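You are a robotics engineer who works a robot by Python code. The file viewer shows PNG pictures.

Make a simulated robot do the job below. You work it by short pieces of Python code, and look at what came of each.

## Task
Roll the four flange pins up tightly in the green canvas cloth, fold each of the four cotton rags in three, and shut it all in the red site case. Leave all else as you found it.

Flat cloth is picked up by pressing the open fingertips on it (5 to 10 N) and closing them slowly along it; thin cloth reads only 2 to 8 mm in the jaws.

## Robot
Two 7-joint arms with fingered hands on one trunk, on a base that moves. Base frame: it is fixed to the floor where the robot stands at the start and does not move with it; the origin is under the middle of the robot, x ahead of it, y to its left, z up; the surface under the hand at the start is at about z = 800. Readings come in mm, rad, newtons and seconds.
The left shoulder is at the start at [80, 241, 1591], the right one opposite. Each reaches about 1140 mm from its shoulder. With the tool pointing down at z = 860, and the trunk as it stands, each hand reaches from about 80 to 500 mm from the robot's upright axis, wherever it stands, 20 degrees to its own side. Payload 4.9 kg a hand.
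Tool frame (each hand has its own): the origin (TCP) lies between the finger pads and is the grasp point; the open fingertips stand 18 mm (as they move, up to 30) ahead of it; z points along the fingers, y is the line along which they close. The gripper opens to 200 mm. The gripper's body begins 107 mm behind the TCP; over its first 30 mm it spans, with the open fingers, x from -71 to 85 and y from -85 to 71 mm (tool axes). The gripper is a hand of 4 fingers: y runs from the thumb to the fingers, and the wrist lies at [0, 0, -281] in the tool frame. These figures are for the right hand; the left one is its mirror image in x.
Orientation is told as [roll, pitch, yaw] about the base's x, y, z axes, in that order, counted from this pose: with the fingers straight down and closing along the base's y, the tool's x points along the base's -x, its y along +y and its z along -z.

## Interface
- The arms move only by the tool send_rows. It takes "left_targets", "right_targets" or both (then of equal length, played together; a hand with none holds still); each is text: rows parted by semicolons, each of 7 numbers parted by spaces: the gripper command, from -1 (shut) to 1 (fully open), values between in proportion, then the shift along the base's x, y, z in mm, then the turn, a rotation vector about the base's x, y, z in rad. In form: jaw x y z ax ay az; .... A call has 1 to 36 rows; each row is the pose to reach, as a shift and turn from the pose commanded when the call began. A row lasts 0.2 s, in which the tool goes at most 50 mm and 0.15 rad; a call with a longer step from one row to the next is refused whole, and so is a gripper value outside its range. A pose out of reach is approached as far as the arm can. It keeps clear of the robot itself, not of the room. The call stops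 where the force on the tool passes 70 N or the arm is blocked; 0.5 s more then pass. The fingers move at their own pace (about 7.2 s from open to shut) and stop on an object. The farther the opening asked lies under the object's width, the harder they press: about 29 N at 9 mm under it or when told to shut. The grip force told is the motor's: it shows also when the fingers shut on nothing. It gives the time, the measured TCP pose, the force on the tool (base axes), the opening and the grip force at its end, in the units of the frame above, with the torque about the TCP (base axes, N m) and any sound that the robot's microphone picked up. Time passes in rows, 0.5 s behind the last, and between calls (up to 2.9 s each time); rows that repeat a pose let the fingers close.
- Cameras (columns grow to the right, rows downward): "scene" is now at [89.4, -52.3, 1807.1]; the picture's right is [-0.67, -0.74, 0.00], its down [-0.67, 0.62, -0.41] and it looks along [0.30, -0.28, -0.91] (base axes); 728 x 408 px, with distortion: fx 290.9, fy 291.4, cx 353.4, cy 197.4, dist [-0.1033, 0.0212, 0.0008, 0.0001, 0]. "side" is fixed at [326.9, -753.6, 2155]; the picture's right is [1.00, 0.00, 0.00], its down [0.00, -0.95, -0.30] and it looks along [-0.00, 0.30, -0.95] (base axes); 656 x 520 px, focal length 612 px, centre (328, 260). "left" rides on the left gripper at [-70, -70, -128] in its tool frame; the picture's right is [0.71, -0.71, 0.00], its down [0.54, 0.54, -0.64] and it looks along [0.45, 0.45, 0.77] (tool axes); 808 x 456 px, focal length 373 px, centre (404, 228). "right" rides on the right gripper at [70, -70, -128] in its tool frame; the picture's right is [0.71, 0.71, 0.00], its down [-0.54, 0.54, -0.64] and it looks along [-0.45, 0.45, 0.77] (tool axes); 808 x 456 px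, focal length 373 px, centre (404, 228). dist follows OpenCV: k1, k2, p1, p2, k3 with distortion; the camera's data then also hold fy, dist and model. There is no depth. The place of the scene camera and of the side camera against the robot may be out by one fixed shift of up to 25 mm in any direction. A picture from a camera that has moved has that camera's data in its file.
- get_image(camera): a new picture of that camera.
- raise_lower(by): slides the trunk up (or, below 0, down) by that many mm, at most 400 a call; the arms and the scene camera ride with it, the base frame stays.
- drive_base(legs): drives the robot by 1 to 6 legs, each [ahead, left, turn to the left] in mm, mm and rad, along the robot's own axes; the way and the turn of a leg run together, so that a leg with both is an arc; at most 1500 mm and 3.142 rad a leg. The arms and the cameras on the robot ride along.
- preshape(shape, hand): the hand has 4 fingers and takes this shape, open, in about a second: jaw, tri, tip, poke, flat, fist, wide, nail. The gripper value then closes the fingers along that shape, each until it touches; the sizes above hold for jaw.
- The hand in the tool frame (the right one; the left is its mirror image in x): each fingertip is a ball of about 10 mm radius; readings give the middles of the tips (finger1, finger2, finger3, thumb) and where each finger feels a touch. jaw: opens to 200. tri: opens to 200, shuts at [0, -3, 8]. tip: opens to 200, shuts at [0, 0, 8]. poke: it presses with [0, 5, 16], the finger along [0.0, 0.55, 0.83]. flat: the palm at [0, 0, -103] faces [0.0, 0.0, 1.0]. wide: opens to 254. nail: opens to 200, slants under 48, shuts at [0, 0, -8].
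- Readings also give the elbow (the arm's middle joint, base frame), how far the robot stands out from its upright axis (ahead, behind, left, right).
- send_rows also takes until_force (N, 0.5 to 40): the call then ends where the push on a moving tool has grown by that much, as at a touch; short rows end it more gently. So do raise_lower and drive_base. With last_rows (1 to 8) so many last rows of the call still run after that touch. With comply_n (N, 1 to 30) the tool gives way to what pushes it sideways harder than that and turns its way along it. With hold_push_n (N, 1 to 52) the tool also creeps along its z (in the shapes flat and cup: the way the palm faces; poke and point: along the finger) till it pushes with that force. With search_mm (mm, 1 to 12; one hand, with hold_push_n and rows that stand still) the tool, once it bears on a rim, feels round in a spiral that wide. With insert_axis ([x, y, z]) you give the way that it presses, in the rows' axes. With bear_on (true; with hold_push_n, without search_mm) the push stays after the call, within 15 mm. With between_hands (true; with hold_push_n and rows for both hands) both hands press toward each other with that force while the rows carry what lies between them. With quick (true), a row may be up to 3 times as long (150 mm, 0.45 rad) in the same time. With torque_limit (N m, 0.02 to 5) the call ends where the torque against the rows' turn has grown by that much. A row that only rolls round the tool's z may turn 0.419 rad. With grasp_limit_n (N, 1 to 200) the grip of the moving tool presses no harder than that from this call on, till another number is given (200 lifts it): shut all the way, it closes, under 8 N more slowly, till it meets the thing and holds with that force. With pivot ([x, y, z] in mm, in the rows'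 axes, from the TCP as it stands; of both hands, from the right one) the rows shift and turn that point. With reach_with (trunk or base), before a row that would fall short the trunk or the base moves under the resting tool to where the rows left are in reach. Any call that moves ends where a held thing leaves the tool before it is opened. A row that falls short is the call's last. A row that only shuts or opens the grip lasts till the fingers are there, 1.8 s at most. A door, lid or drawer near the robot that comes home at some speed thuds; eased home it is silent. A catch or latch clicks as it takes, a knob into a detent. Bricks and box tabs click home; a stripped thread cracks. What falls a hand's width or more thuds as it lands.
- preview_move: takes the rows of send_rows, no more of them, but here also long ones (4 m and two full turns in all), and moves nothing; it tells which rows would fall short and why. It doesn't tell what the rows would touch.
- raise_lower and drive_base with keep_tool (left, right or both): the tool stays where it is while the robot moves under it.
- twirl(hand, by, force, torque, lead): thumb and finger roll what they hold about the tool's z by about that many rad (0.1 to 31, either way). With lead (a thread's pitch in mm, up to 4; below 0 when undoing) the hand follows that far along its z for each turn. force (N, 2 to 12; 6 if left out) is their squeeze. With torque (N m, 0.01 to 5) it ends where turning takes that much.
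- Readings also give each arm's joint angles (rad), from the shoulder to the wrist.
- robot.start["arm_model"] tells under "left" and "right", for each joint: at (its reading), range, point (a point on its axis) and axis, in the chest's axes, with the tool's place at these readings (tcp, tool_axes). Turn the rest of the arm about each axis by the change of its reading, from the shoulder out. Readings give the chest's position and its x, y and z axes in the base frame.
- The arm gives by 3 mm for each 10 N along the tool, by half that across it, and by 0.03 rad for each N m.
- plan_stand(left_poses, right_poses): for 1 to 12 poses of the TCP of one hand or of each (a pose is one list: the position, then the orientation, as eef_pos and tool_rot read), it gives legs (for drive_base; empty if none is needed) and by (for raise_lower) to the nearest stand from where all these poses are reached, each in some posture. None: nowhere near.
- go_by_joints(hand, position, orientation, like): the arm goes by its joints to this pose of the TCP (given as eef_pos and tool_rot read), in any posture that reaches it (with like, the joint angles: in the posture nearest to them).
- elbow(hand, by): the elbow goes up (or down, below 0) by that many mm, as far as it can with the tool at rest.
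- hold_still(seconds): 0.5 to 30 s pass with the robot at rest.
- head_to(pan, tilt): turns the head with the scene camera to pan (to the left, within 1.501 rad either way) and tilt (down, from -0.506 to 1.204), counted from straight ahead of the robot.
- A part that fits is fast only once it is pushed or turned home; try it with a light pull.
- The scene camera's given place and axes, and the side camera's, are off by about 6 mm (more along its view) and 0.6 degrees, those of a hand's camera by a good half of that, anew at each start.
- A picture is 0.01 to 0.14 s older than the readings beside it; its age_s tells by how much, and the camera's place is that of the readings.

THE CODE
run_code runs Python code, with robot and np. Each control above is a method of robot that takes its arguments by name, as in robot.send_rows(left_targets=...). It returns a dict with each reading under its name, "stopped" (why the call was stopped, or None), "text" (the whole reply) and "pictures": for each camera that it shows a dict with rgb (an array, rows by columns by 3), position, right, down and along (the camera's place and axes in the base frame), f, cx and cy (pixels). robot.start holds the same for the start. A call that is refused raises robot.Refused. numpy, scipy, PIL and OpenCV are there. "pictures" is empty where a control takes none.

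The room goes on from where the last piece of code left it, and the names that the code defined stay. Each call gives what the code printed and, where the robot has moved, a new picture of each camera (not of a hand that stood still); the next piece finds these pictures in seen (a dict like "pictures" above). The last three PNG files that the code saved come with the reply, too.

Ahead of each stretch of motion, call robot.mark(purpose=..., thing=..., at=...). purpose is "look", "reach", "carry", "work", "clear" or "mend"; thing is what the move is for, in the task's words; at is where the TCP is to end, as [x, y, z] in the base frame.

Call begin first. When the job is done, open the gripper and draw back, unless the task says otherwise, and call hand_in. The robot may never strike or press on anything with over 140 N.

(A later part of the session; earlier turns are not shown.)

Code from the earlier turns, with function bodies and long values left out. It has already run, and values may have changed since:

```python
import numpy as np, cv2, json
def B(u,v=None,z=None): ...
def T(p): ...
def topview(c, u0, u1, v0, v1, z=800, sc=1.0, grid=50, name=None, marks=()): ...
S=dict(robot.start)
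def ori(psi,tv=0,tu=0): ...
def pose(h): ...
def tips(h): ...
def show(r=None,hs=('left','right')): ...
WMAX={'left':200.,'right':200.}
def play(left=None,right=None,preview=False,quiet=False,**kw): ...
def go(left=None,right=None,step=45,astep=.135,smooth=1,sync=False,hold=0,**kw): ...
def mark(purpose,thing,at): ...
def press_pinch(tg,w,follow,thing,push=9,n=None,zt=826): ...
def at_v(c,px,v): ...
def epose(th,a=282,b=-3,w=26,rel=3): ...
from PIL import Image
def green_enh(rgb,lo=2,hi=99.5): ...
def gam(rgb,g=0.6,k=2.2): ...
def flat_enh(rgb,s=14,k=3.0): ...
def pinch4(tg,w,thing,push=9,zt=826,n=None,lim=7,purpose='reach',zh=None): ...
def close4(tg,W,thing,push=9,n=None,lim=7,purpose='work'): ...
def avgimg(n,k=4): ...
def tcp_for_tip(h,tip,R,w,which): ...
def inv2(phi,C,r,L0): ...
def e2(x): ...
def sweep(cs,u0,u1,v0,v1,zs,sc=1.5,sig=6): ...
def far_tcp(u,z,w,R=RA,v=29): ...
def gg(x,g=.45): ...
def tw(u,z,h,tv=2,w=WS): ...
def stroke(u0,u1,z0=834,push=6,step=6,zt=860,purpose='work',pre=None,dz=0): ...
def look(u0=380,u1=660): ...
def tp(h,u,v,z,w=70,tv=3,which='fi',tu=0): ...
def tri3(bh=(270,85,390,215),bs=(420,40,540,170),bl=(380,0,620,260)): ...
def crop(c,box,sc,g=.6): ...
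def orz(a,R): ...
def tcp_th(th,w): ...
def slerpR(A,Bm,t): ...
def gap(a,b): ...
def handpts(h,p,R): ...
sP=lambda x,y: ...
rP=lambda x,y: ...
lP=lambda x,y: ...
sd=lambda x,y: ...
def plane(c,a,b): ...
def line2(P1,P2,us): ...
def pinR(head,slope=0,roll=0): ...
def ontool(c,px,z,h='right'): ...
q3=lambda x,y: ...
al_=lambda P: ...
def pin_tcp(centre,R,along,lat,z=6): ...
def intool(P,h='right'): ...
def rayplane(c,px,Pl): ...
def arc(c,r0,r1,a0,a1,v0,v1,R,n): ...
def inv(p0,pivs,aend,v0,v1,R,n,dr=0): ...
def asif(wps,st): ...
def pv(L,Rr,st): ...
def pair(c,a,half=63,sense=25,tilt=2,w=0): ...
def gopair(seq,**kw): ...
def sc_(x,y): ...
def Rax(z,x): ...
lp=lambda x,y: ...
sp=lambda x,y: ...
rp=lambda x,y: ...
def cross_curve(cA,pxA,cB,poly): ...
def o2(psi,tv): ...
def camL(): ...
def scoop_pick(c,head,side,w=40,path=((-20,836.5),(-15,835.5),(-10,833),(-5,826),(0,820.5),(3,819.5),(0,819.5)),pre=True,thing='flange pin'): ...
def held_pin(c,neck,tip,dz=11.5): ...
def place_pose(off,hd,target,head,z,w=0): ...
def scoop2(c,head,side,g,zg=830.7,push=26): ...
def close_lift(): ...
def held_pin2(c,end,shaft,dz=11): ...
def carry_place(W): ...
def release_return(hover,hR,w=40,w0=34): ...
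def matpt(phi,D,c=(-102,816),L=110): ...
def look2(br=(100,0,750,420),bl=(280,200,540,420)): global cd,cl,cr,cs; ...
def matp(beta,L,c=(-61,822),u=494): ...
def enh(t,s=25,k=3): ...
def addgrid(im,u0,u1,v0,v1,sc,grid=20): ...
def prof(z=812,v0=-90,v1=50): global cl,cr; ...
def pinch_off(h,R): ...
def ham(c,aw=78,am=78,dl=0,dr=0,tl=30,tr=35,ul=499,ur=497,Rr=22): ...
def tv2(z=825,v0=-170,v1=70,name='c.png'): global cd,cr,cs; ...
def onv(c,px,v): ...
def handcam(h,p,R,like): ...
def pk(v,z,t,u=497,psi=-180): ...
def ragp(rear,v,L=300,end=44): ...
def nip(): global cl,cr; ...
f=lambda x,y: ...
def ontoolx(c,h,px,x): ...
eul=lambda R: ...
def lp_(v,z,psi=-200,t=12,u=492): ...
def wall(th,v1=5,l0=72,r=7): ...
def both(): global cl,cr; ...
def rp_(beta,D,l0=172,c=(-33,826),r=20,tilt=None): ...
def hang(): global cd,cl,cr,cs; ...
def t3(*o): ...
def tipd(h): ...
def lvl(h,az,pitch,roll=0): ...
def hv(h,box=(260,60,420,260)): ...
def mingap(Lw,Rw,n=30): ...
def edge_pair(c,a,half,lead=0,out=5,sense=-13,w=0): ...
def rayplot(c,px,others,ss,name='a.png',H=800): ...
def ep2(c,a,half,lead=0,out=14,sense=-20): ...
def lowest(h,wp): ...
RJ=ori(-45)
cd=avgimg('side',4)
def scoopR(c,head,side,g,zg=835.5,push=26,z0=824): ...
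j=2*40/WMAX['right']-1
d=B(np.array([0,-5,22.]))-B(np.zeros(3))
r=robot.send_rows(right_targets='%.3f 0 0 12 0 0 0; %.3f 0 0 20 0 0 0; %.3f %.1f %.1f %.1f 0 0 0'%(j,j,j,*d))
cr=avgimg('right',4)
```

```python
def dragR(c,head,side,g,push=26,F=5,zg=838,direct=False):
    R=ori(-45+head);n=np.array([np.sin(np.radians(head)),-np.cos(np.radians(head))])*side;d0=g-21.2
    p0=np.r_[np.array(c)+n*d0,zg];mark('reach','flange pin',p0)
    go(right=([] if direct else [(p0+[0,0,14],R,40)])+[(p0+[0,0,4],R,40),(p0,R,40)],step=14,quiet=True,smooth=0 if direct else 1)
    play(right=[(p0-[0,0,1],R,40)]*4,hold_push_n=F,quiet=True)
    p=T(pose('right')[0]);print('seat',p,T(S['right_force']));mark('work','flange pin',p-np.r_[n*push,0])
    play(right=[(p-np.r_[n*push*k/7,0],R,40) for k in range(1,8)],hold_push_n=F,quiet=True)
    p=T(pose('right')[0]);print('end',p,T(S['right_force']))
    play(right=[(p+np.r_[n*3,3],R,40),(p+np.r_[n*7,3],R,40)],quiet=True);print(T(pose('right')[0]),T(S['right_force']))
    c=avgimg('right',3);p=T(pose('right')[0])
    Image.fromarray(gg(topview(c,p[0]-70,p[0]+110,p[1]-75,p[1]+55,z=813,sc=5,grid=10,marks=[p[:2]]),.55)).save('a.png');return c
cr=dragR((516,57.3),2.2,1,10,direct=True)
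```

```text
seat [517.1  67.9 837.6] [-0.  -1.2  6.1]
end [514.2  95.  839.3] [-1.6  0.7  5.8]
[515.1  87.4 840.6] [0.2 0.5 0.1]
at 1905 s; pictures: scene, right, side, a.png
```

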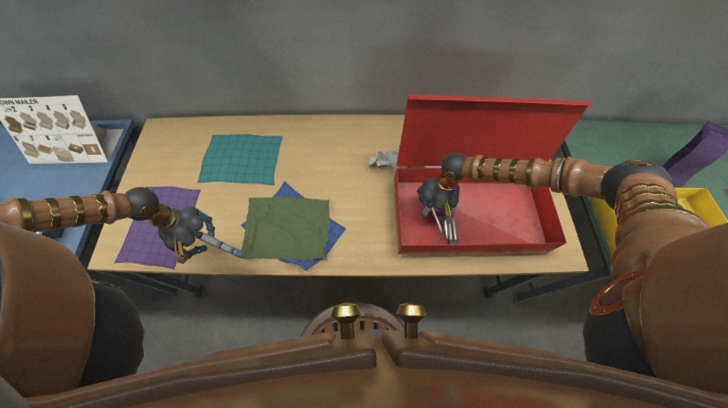

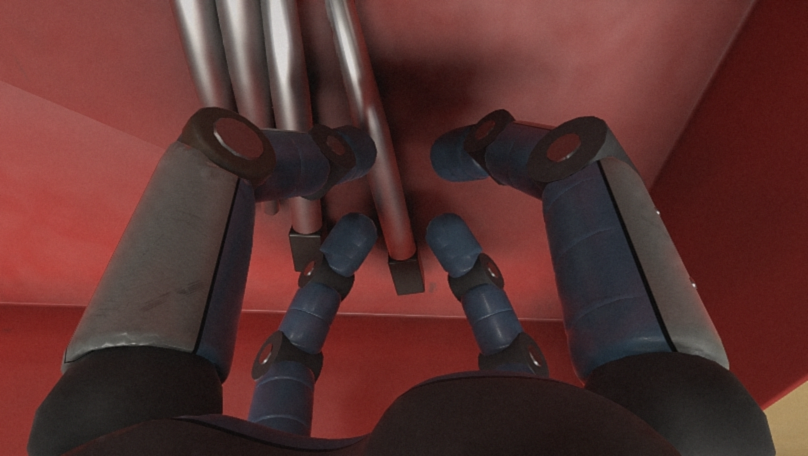

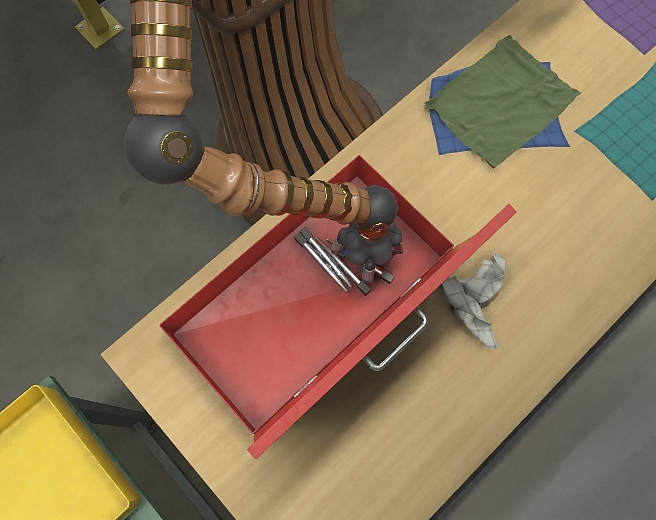

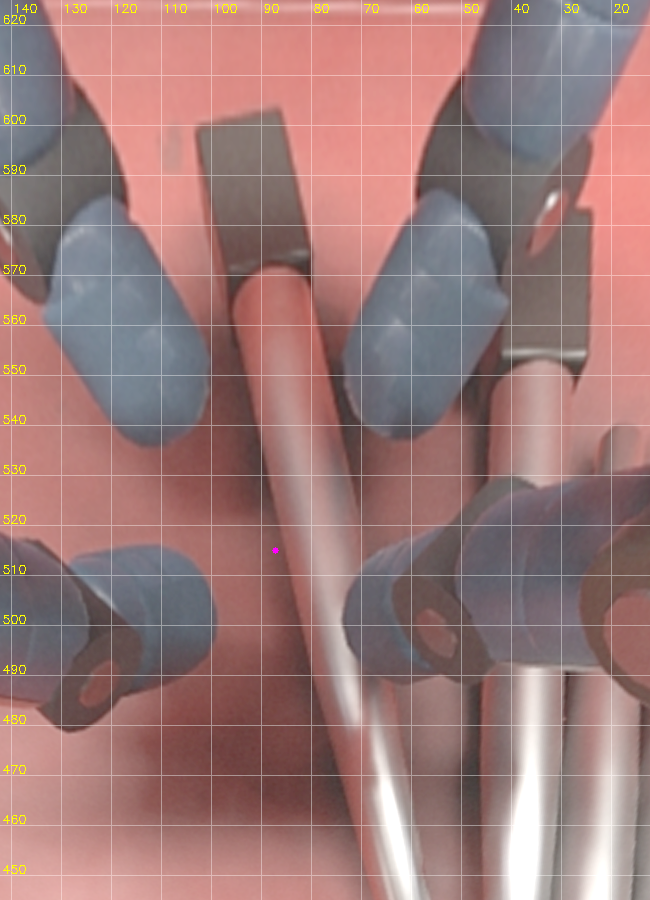

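```python
def straddle(c,head,z0=825.5,w=40):
    R=ori(-45+head);p=T(pose('right')[0]);P=np.r_[c,z0];mark('reach','flange pin',P)
    go(right=[(np.r_[c,max(p[2]-2,838)],R,w),(P,R,w)],step=6,astep=.08,smooth=0,quiet=True);print(T(pose('right')[0]),T(S['right_force']))
def close_liftR(d=(0,0,55)):
    p,R=pose('right');p=T(p);mark('work','flange pin',p)
    r=play(right=[(p,R,0)]*6,grasp_limit_n=20,hold_push_n=5,quiet=True)
    p=T(pose('right')[0]);print('closed',p);mark('carry','flange pin',p+d)
    r=go(right=[(p+[0,0,12],R,0),(p+d,R,0)],step=14,hold=2)
    print(tips('right'))
    c=avgimg('right',2);Image.fromarray(gg(c['rgb'],.7)).resize((1616,912),Image.BICUBIC).save('a.png');return c
straddle((529,80.5),12.5)
if T(S['right_force'])[2]<10: cr=close_liftR((-10,5,55))
```

```text
[528.7  80.5 824.6] [-0.8  0.6 -0.8]
closed [529.1  80.4 824.5]
  > left_mean force: [0.77, 0.63, -0.44]
  > right_mean force: [0.25, 0.94, -3.57]
  > right_touch: [[11.9, -1.5, 12.9], [-1.5, 12.3, 11.5], [-12.2, 0.5, 12.3], [4.1, -13.7, 10.8]]
  > right joints allow a turn about the tool's z of: [3.84, -3.142]
right T [518.4  85.5 877.8] psi,tv,tu [-32.6  -0.1   0.1] F [-0.3  1.  -3.6] w 25.8 g 19.6 q [0.92, 1.2, -2.26, 1.62, 1.07, -0.96, 0.01]
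t 1911.2 stand [ -47.3  372.     0.3 1600.2]
[[507.1  97.  873. ]
 [525.  100.8 872.7]
 [529.   75.1 873.2]
 [508.9  71.4 873.9]]
at 1911 s; pictures: scene, right, side, a.png
```

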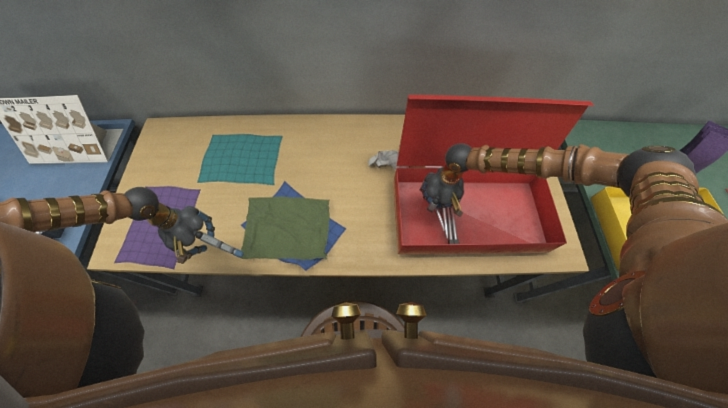

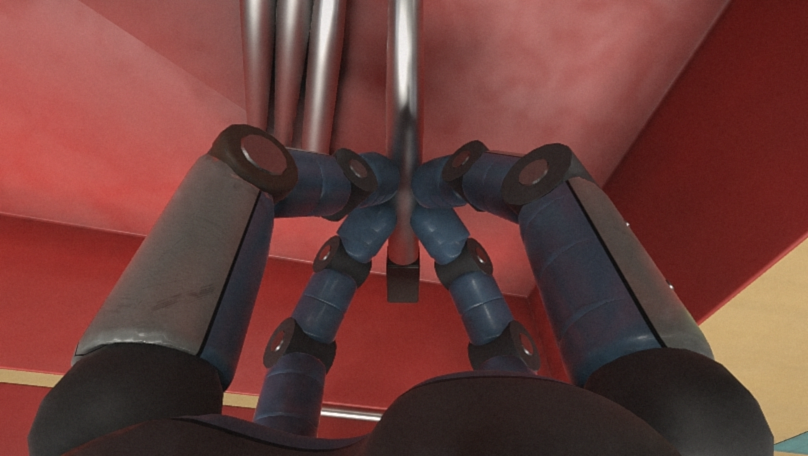

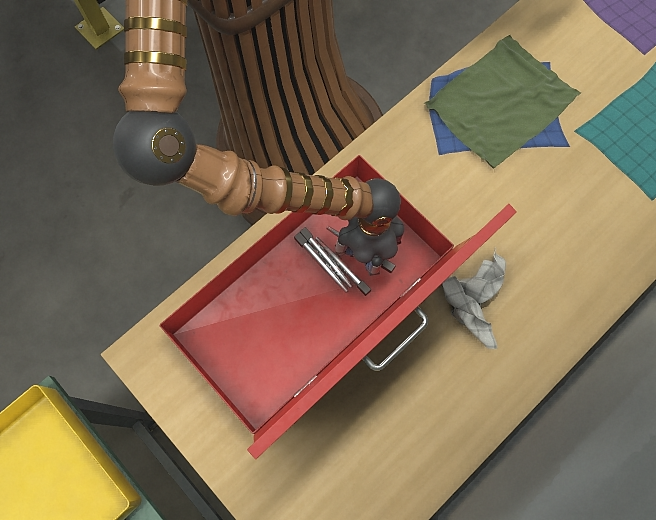

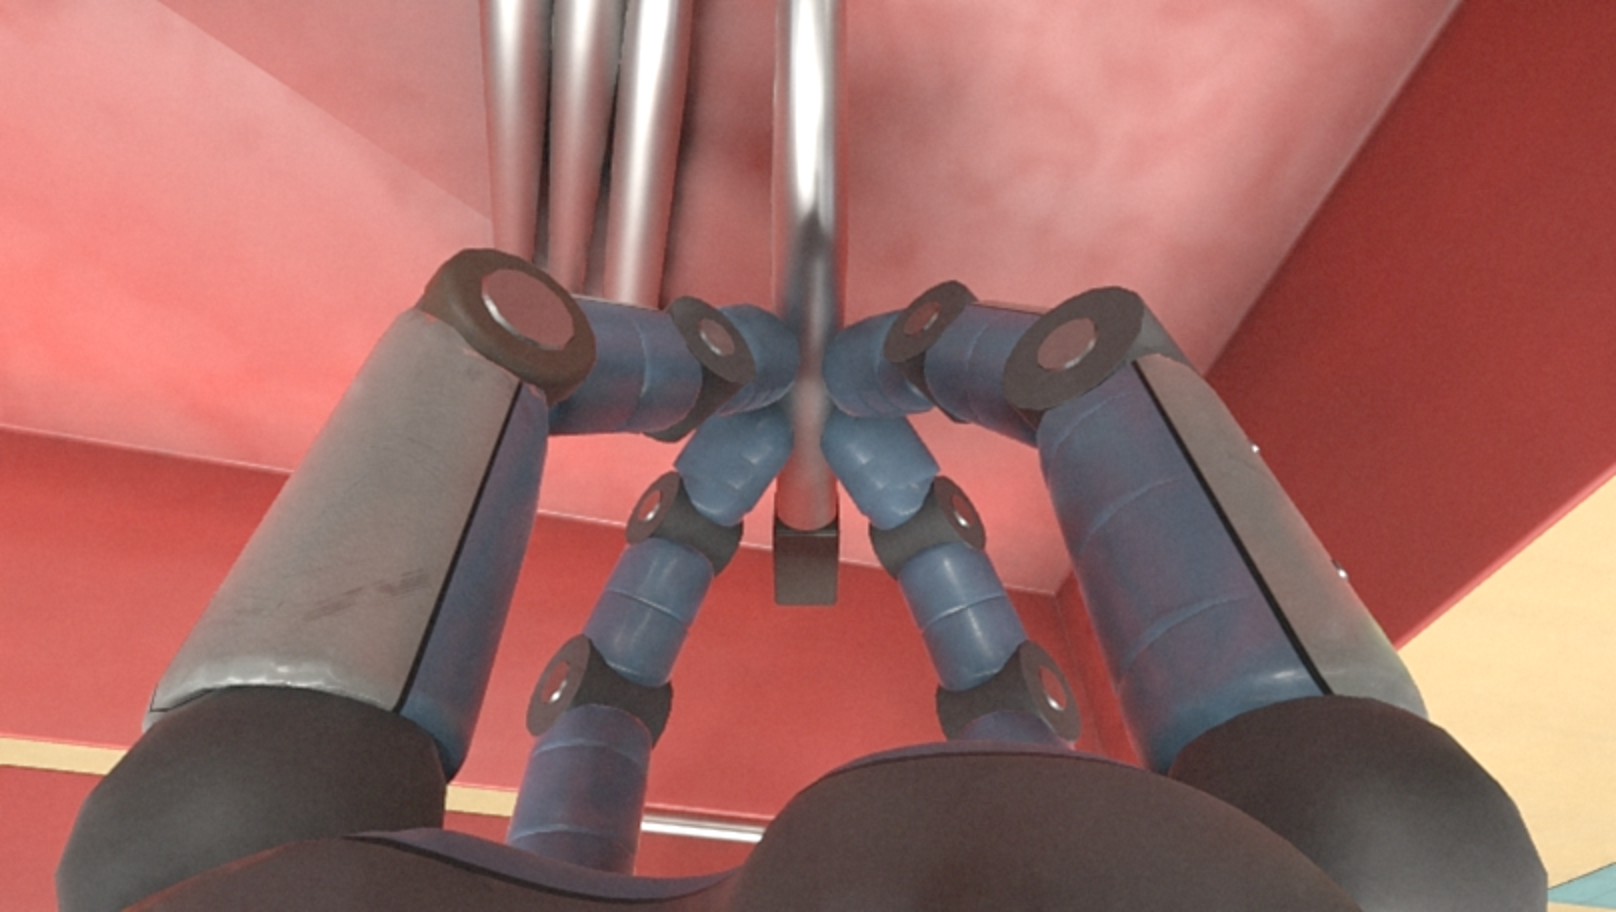

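```python
def carryR(P,R):
    p,R0_=pose('right');p=T(p);P=np.array(P,float);mark('carry','flange pin',P)
    go(right=[((p[0]*.6+P[0]*.4,p[1]+25,945),slerpR(R0_,R,.3),0),((P[0],230,968),slerpR(R0_,R,.7),0),((P[0],P[1]-150,935),R,0),(P+[0,-20,55],R,0),(P+[0,0,22],R,0)],step=30,smooth=2,quiet=True)
    r=go(right=[(P,R,0)],step=8,hold=1)
    c=avgimg('right',2);Image.fromarray(gg(topview(c,400,590,P[1]-100,P[1]+70,z=812,sc=4.5,grid=10),.55)).save('a.png');return c
cr=carryR((468,560,825.5),ori(-45))
```

```text
> right_touch: [[11.7, -0.7, 13.1], [-1.1, 12.3, 12.4], [-11.7, 1.0, 13.4], [4.0, -14.0, 8.9]]
  > right joints allow a turn about the tool's z of: [2.618, -3.665]
right T [468.1 559.9 825.9] psi,tv,tu [-45.2  -0.2  -0. ] F [ 0.1  0.6 -3.2] w 25.4 g 20.1 q [-0.09, 0.88, -1.77, 1.09, 0.98, -1.12, 0.62]
t 1918.7 stand [ -47.3  372.     0.3 1600.8]
at 1919 s; pictures: scene, right, side, a.png
```

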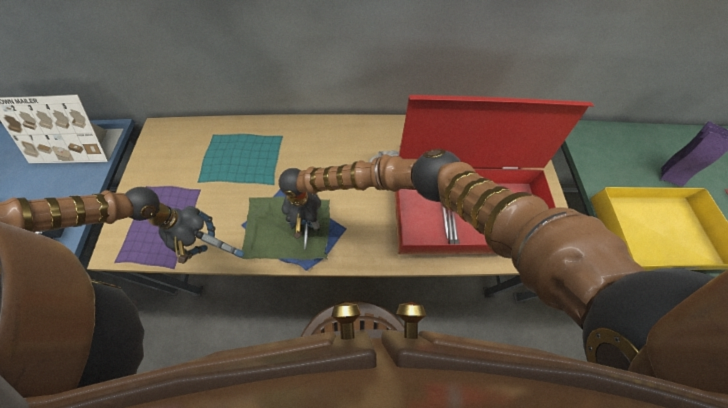

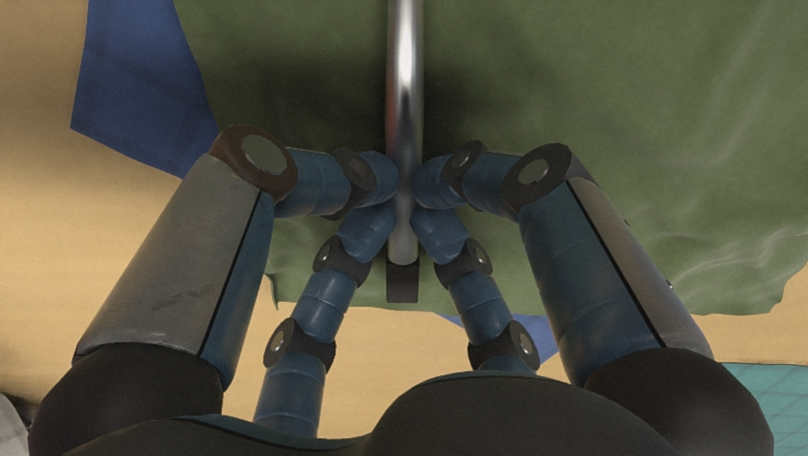

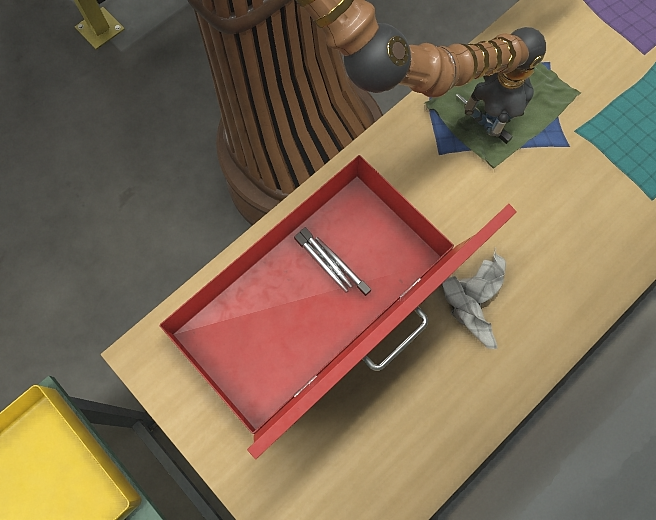

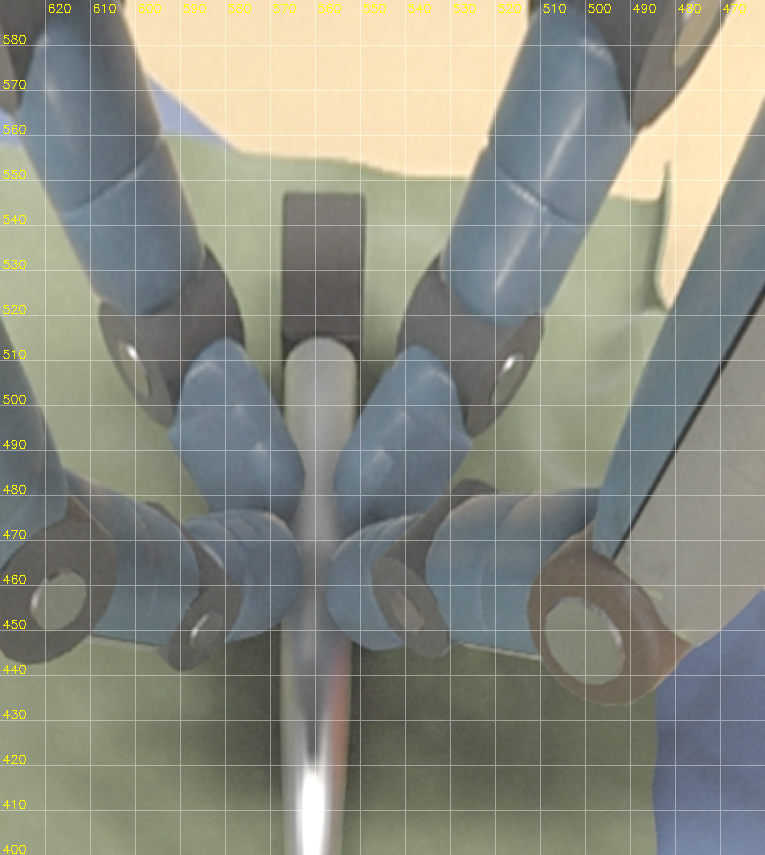

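```python
def setdownR(dz=2.2,w0=33):
    p,R=pose('right');p=T(p)-[0,0,dz];mark('carry','flange pin',p)
    play(right=[(p,R,0)]*2,quiet=True);print('down',T(S['right_force']))
    mark('clear','flange pin',p+[0,0,60])
    play(right=[(p,R,w0)]*3,quiet=True);return p,R
p,R=setdownR()
RLa=ori(-180)
Rw=[(p+[0,0,25],R,34),(p+[0,-40,85],R,40),((455,330,965),ori(-45),40),((440,150,965),ori(-46),40),((432,20,935),ori(-48),40),((430,0,885),ori(-48),40)]
Lw=[((340,860,950),ori(-110,0,-8),22),((350,850,955),ori(-114,0,-8),22),((390,760,965),ori(-135,0,-6),22),((425,620,950),ori(-160,0,-3),22),((440,490,905),ori(-177),22),((442,445,865),RLa,22)]
g=mingap(Lw,Rw);print(min(x[0] for x in g))
assert min(x[0] for x in g)>45
mark('reach','flange pin',Rw[-1][0])
r=go(left=Lw,right=Rw,sync=True,step=32,smooth=1)
cr=avgimg('right',3);cl=camL();cd=avgimg('side',3)
Image.fromarray(gg(topview(cr,370,600,-50,80,z=813,sc=4.2,grid=10),.55)).save('a.png')
Image.fromarray(np.hstack([gg(topview(c,300,600,380,600,z=803,sc=3.2,grid=20),.55) for c in (cl,cd)])).save('b.png')
```

```text
down [-0.4  0.2 -3.1]
193
  > left joints allow a turn about the tool's z of: [3.142, -4.014]
  > right joints allow a turn about the tool's z of: [3.491, -3.316]
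left T [442.  444.7 864.8] psi,tv,tu [-180.     0.     0.2] F [-1.5  0.9 -0.8] w 22.7 g 0.0 q [0.55, 1.09, -2.24, 1.7, 0.92, -1.06, -0.09]
right T [429.4  -0.1 885.1] psi,tv,tu [-47.9   0.3   0.1] F [ 0.  -0.3 -0.7] w 40.5 g 0.0 q [1.23, 1.22, -2.34, 1.81, 0.94, -0.98, 0.19]
t 1927.2 stand [ -47.3  372.     0.3 1600.1]
at 1927 s; pictures: scene, right, left, side, a.png, b.png
```

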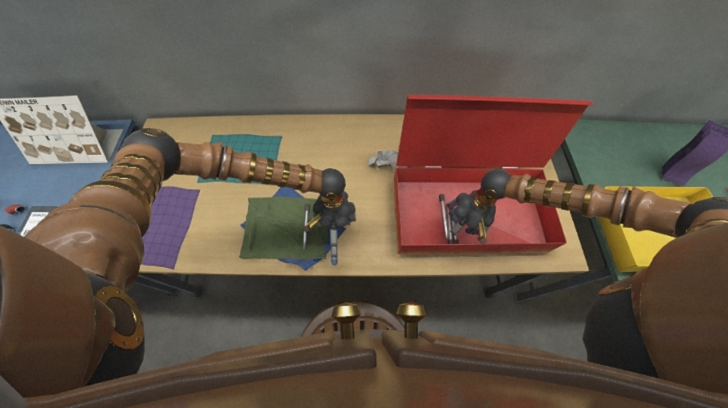

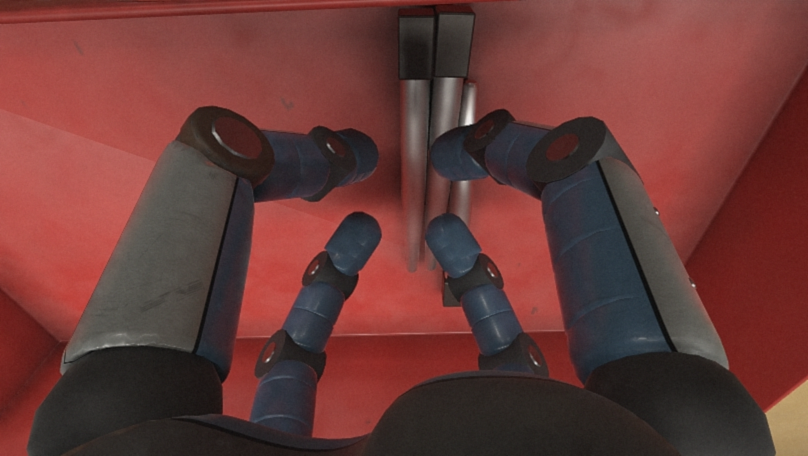

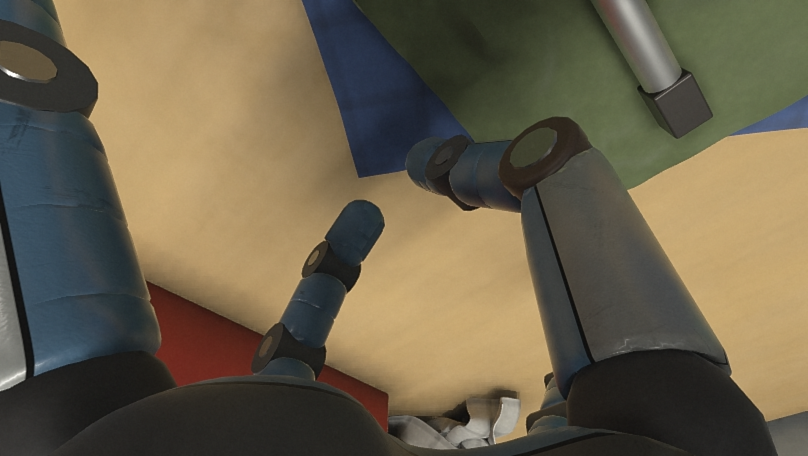

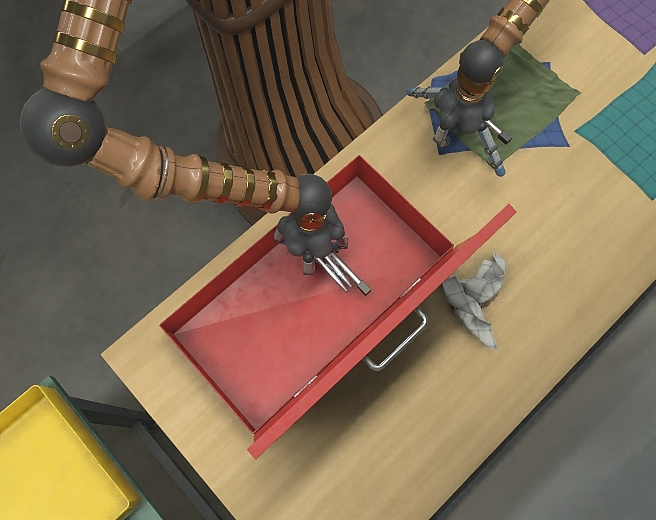

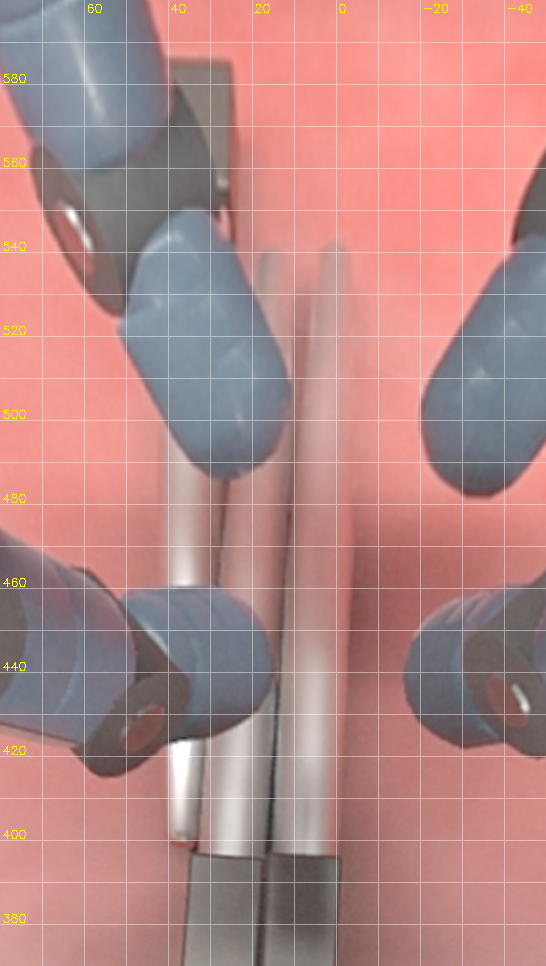

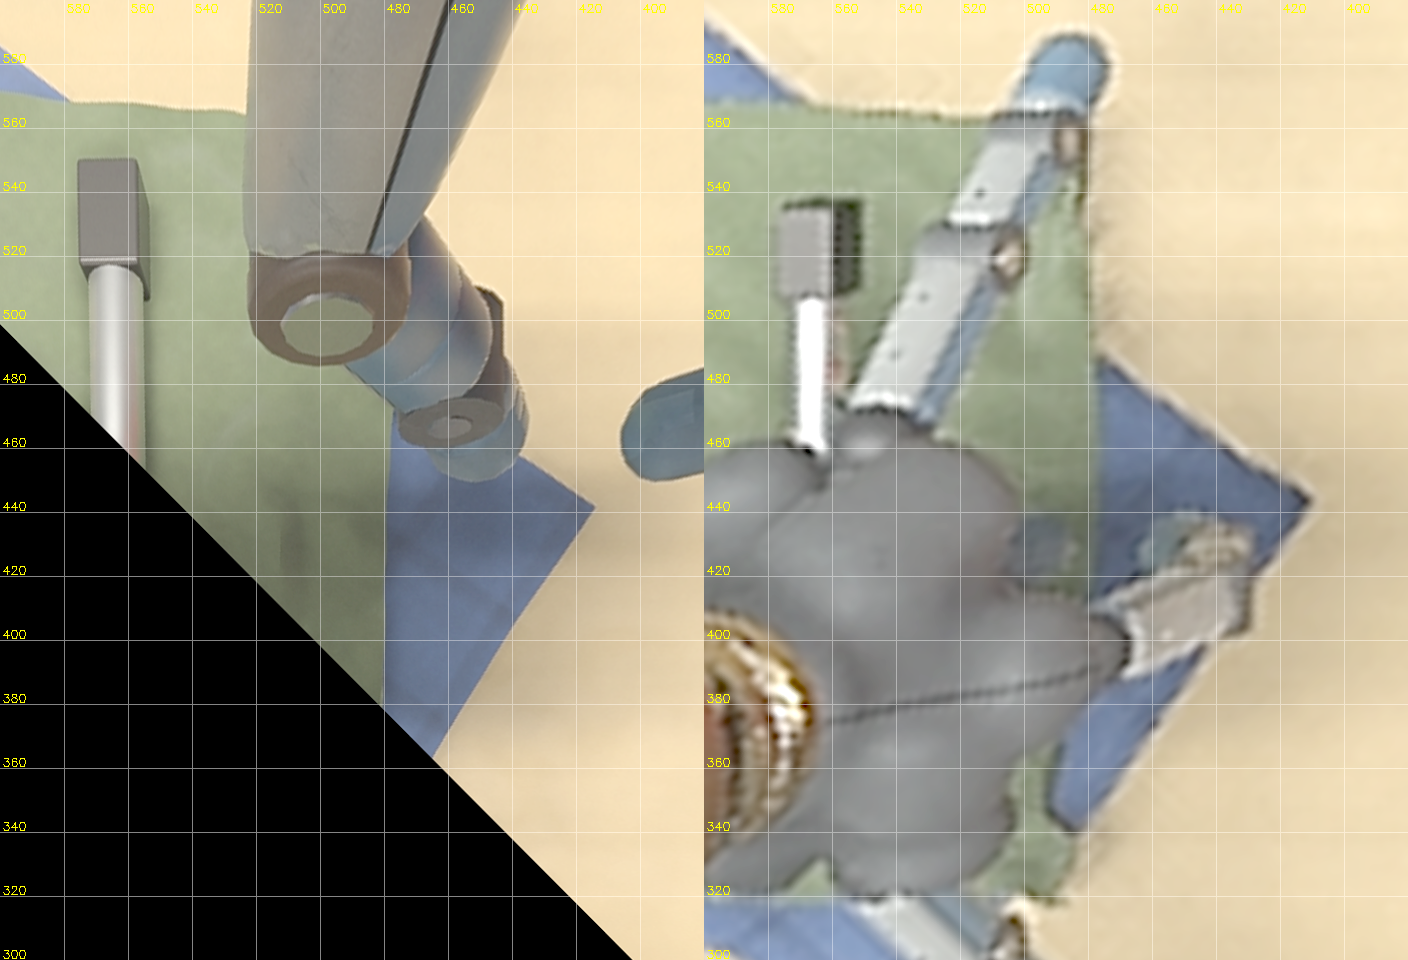

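```python
r=press_pinch({'left':((440,442),RLa,(0,1))},28,6,'blue cotton rag',push=11,zt=826)
print(tipd('left'))
cl=camL();Image.fromarray(crop(cl,(250,50,560,300),4,.5)).save('a.png')
```

```text
{'left': (np.float64(818.8), np.float64(11.2))}
  > left_mean force: [-0.08, 0.59, 10.58]
  > right_mean force: [0.24, -0.16, -0.84]
  > left joints allow a turn about the tool's z of: [3.142, -4.014]
left T [440.9 447.  818.9] psi,tv,tu [-180.    -0.1   -0.3] F [-0.6  0.3  9.1] w 0.0 g 6.6 q [0.54, 1.02, -2.26, 1.58, 0.89, -1.0, -0.13]
t 1933.5 stand [ -47.3  372.     0.3 1600.1]
left [[-118.1, 0.4, 4.8], [0.7, 7.7, 8.2], [114.8, 1.1, 5.2], [0.2, -5.7, 8.4]]
13.4
at 1934 s; pictures: scene, left, side, a.png
```

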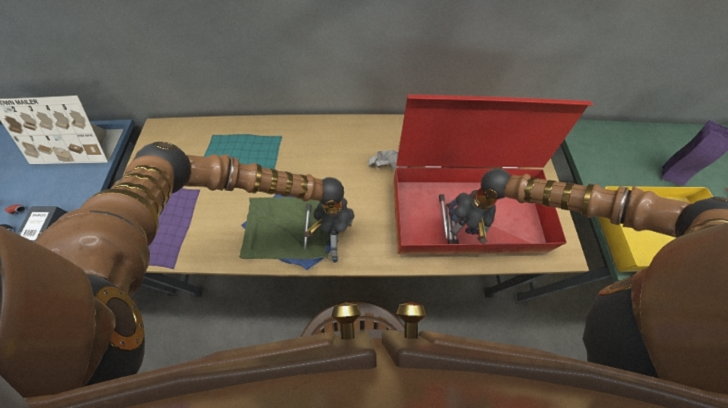

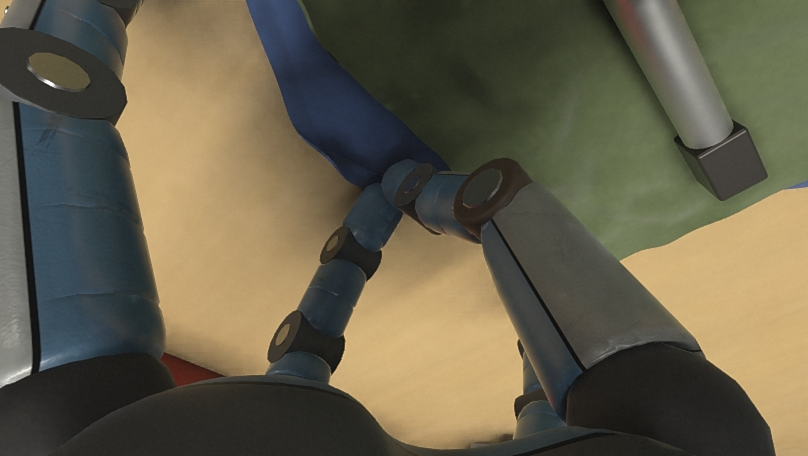

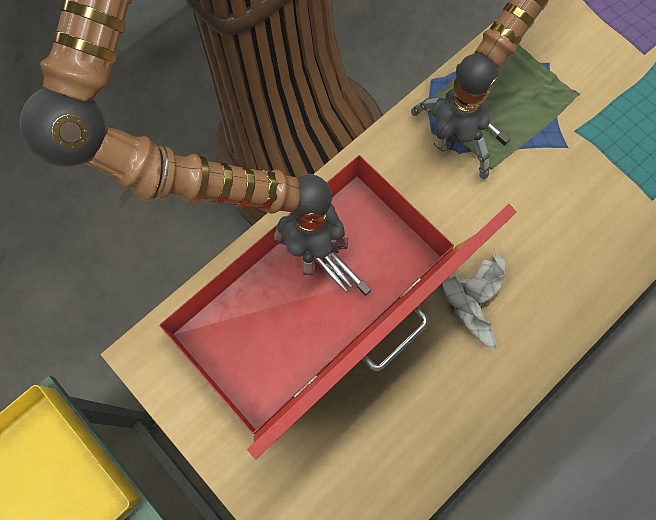

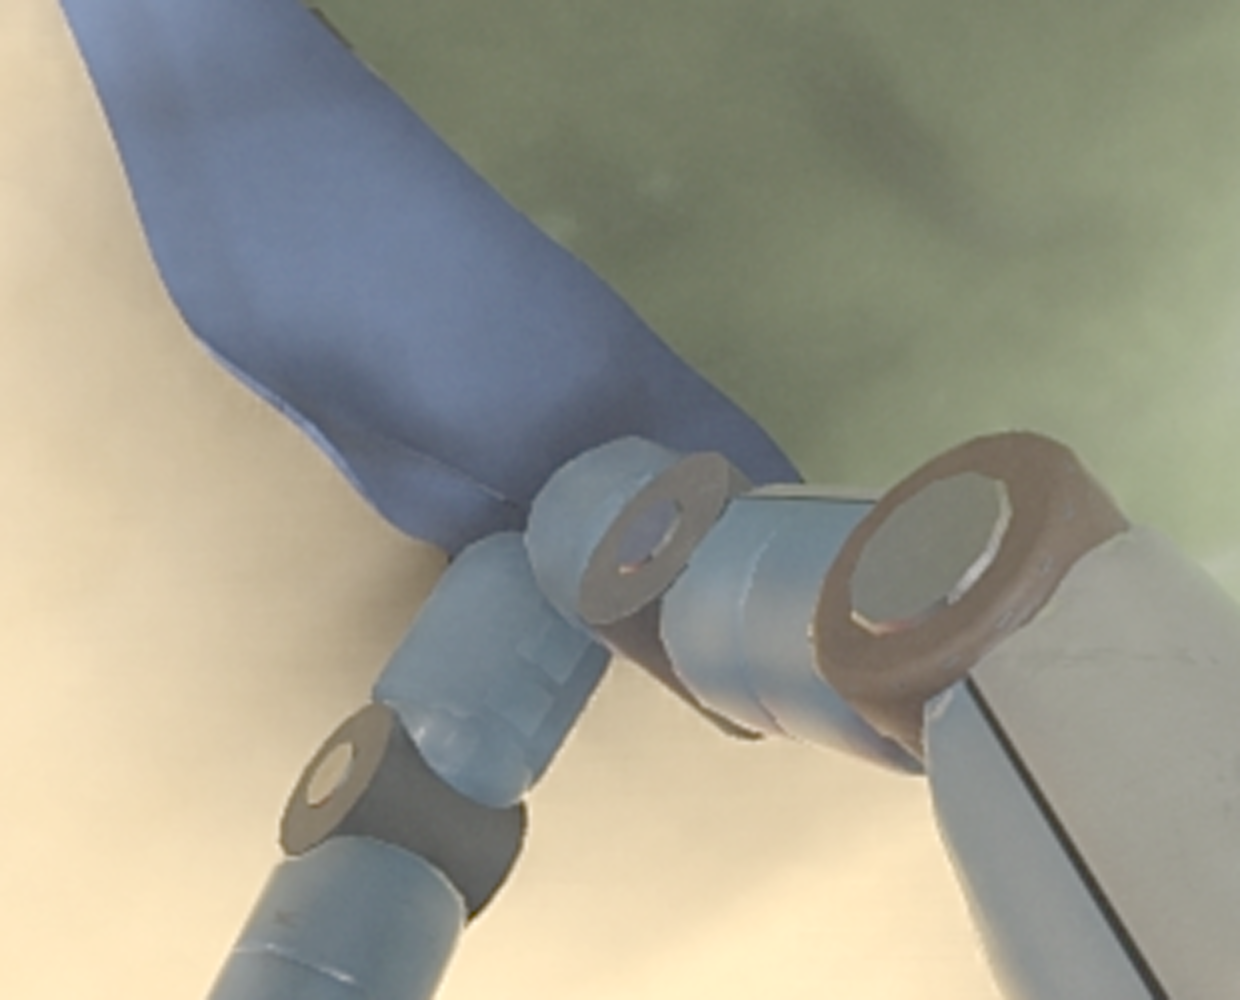

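```python
def arcp(phi,L=114,v0=561,r=9,u=441):
    a=np.radians(phi);l=L-r*a
    return np.array([u,v0-r*np.sin(a)-l*np.cos(a),813-r*np.cos(a)+l*np.sin(a)+13])
mark('work','green canvas cloth',arcp(45))
r=go(left=[(arcp(a),RLa,0) for a in (8,20,32,45)],step=9,grasp_limit_n=14)
print(tipd('left'))
```

```text
> left joints allow a turn about the tool's z of: [3.142, -4.014]
left T [440.3 479.7 891.2] psi,tv,tu [-180.     0.1    0.3] F [-0.9  0.7 -0.5] w 0.0 g 2.8 q [0.64, 1.14, -2.26, 1.78, 0.92, -1.08, -0.1]
t 1936.4 stand [ -47.3  372.     0.3 1601.6]
17.2
at 1936 s; pictures: scene, left, side
```

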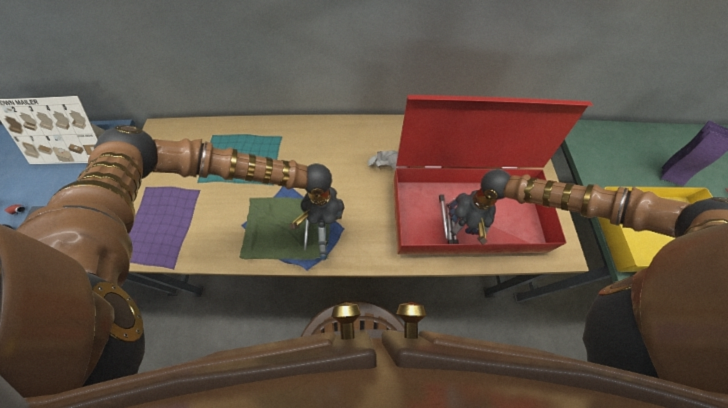

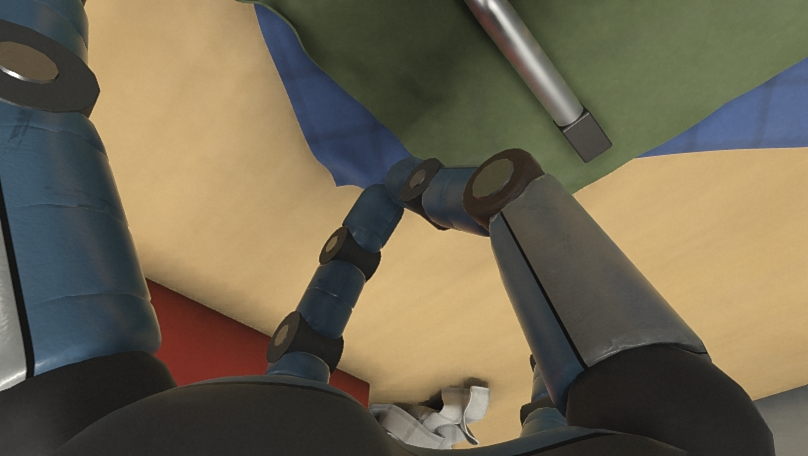

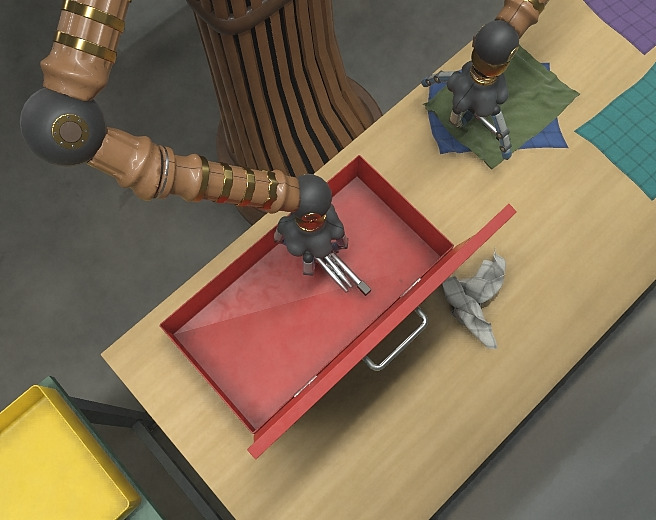

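```python
RLa=ori(-90,0,2)
mark('mend','blue cotton rag',[428,462,850])
r=go(left=[((432,468,880),ori(-135,0,1),30),((428,462,852),RLa,44)],step=15,astep=.14)
cl=camL();cd=avgimg('side',3)
Image.fromarray(np.hstack([gg(topview(c,340,560,390,600,z=803,sc=4,grid=10,marks=tips('left')[:,:2]),.55) for c in (cl,cd)])).save('b.png');print(tips('left'))
```

```text
> left joints allow a turn about the tool's z of: [4.712, -2.443]
left T [428.3 462.1 852.3] psi,tv,tu [-90.1  -0.2   2.4] F [-1.7  1.7 -0.7] w 44.7 g 0.1 q [0.86, 0.73, -2.06, 1.7, 0.62, -1.39, 1.16]
t 1939.5 stand [ -47.3  372.     0.3 1601.1]
[[428.4 315.8 859.2]
 [460.  462.9 844.5]
 [428.4 606.6 870. ]
 [396.9 462.3 843.7]]
at 1939 s; pictures: scene, left, side, b.png
```

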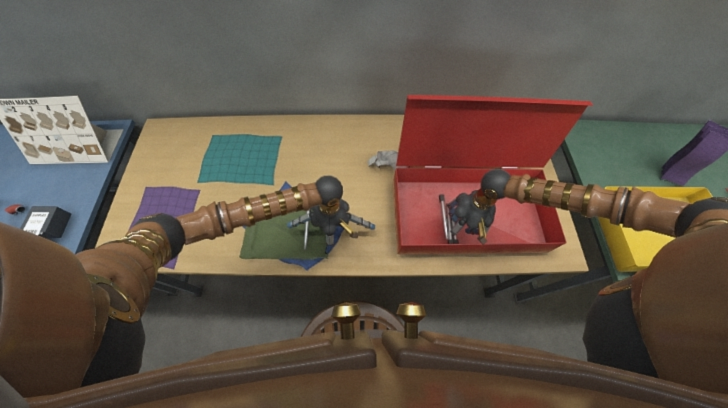

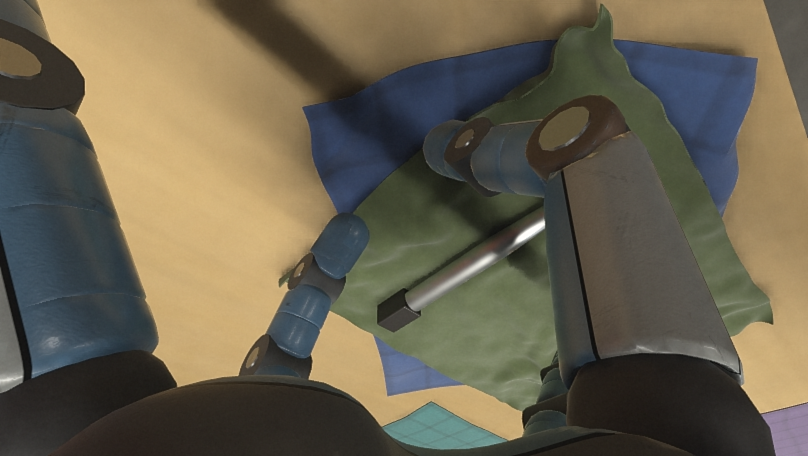

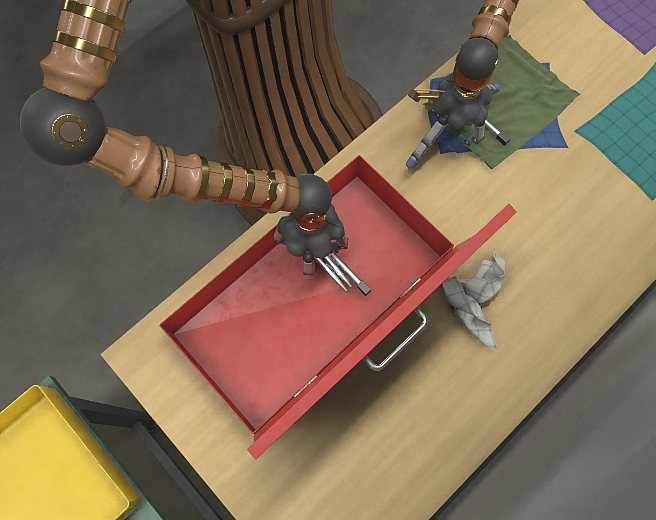

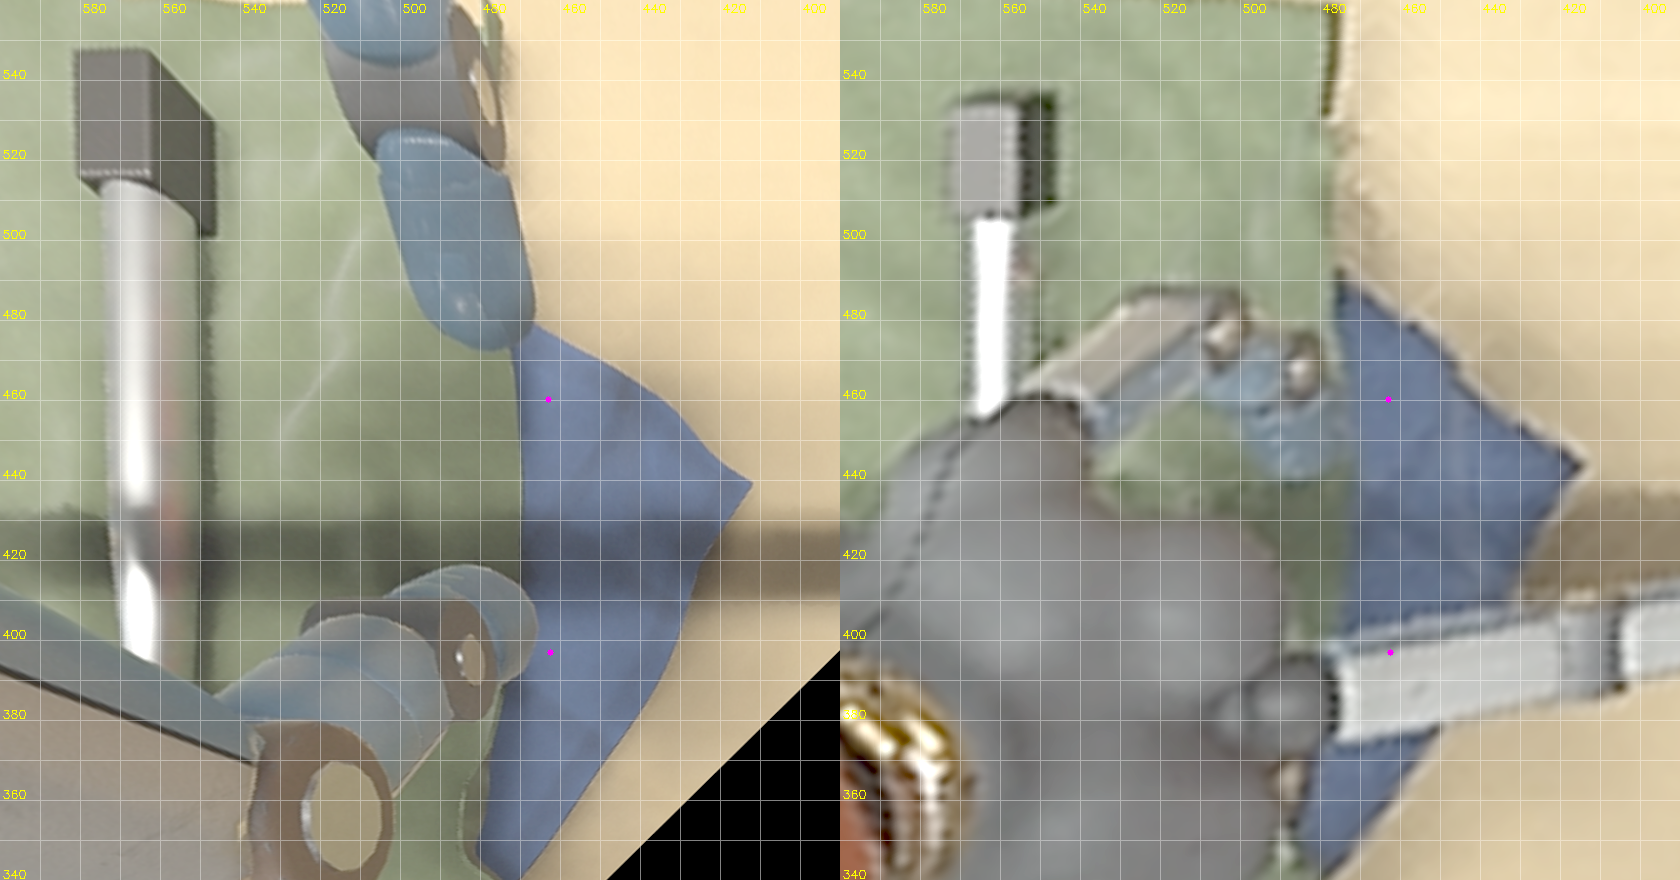

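```python
r=press_pinch({'left':((428,458.5),RLa,(1,0))},44,3,'blue cotton rag',push=11,zt=826)
print(tipd('left'))
cl=camL();Image.fromarray(crop(cl,(250,0,650,330),3.4,.5)).save('a.png')
```

```text
{'left': (np.float64(819.0), np.float64(13.6))}
  > left_mean force: [-2.14, 4.39, 11.34]
  > right_mean force: [-0.52, 0.71, 0.31]
  > left joints allow a turn about the tool's z of: [4.712, -2.443]
left T [430.5 459.7 819.7] psi,tv,tu [-90.1   0.6   2. ] F [-4.6  1.5 11.3] w 9.4 g 6.6 q [0.83, 0.7, -2.05, 1.6, 0.63, -1.32, 1.13]
t 1945.9 stand [ -47.3  372.     0.3 1601. ]
left [[-115.3, 0.3, 6.3], [0.3, 14.8, 8.5], [115.8, -0.1, 5.4], [0.1, -12.6, 8.3]]
27.4
at 1946 s; pictures: scene, left, side, a.png
```

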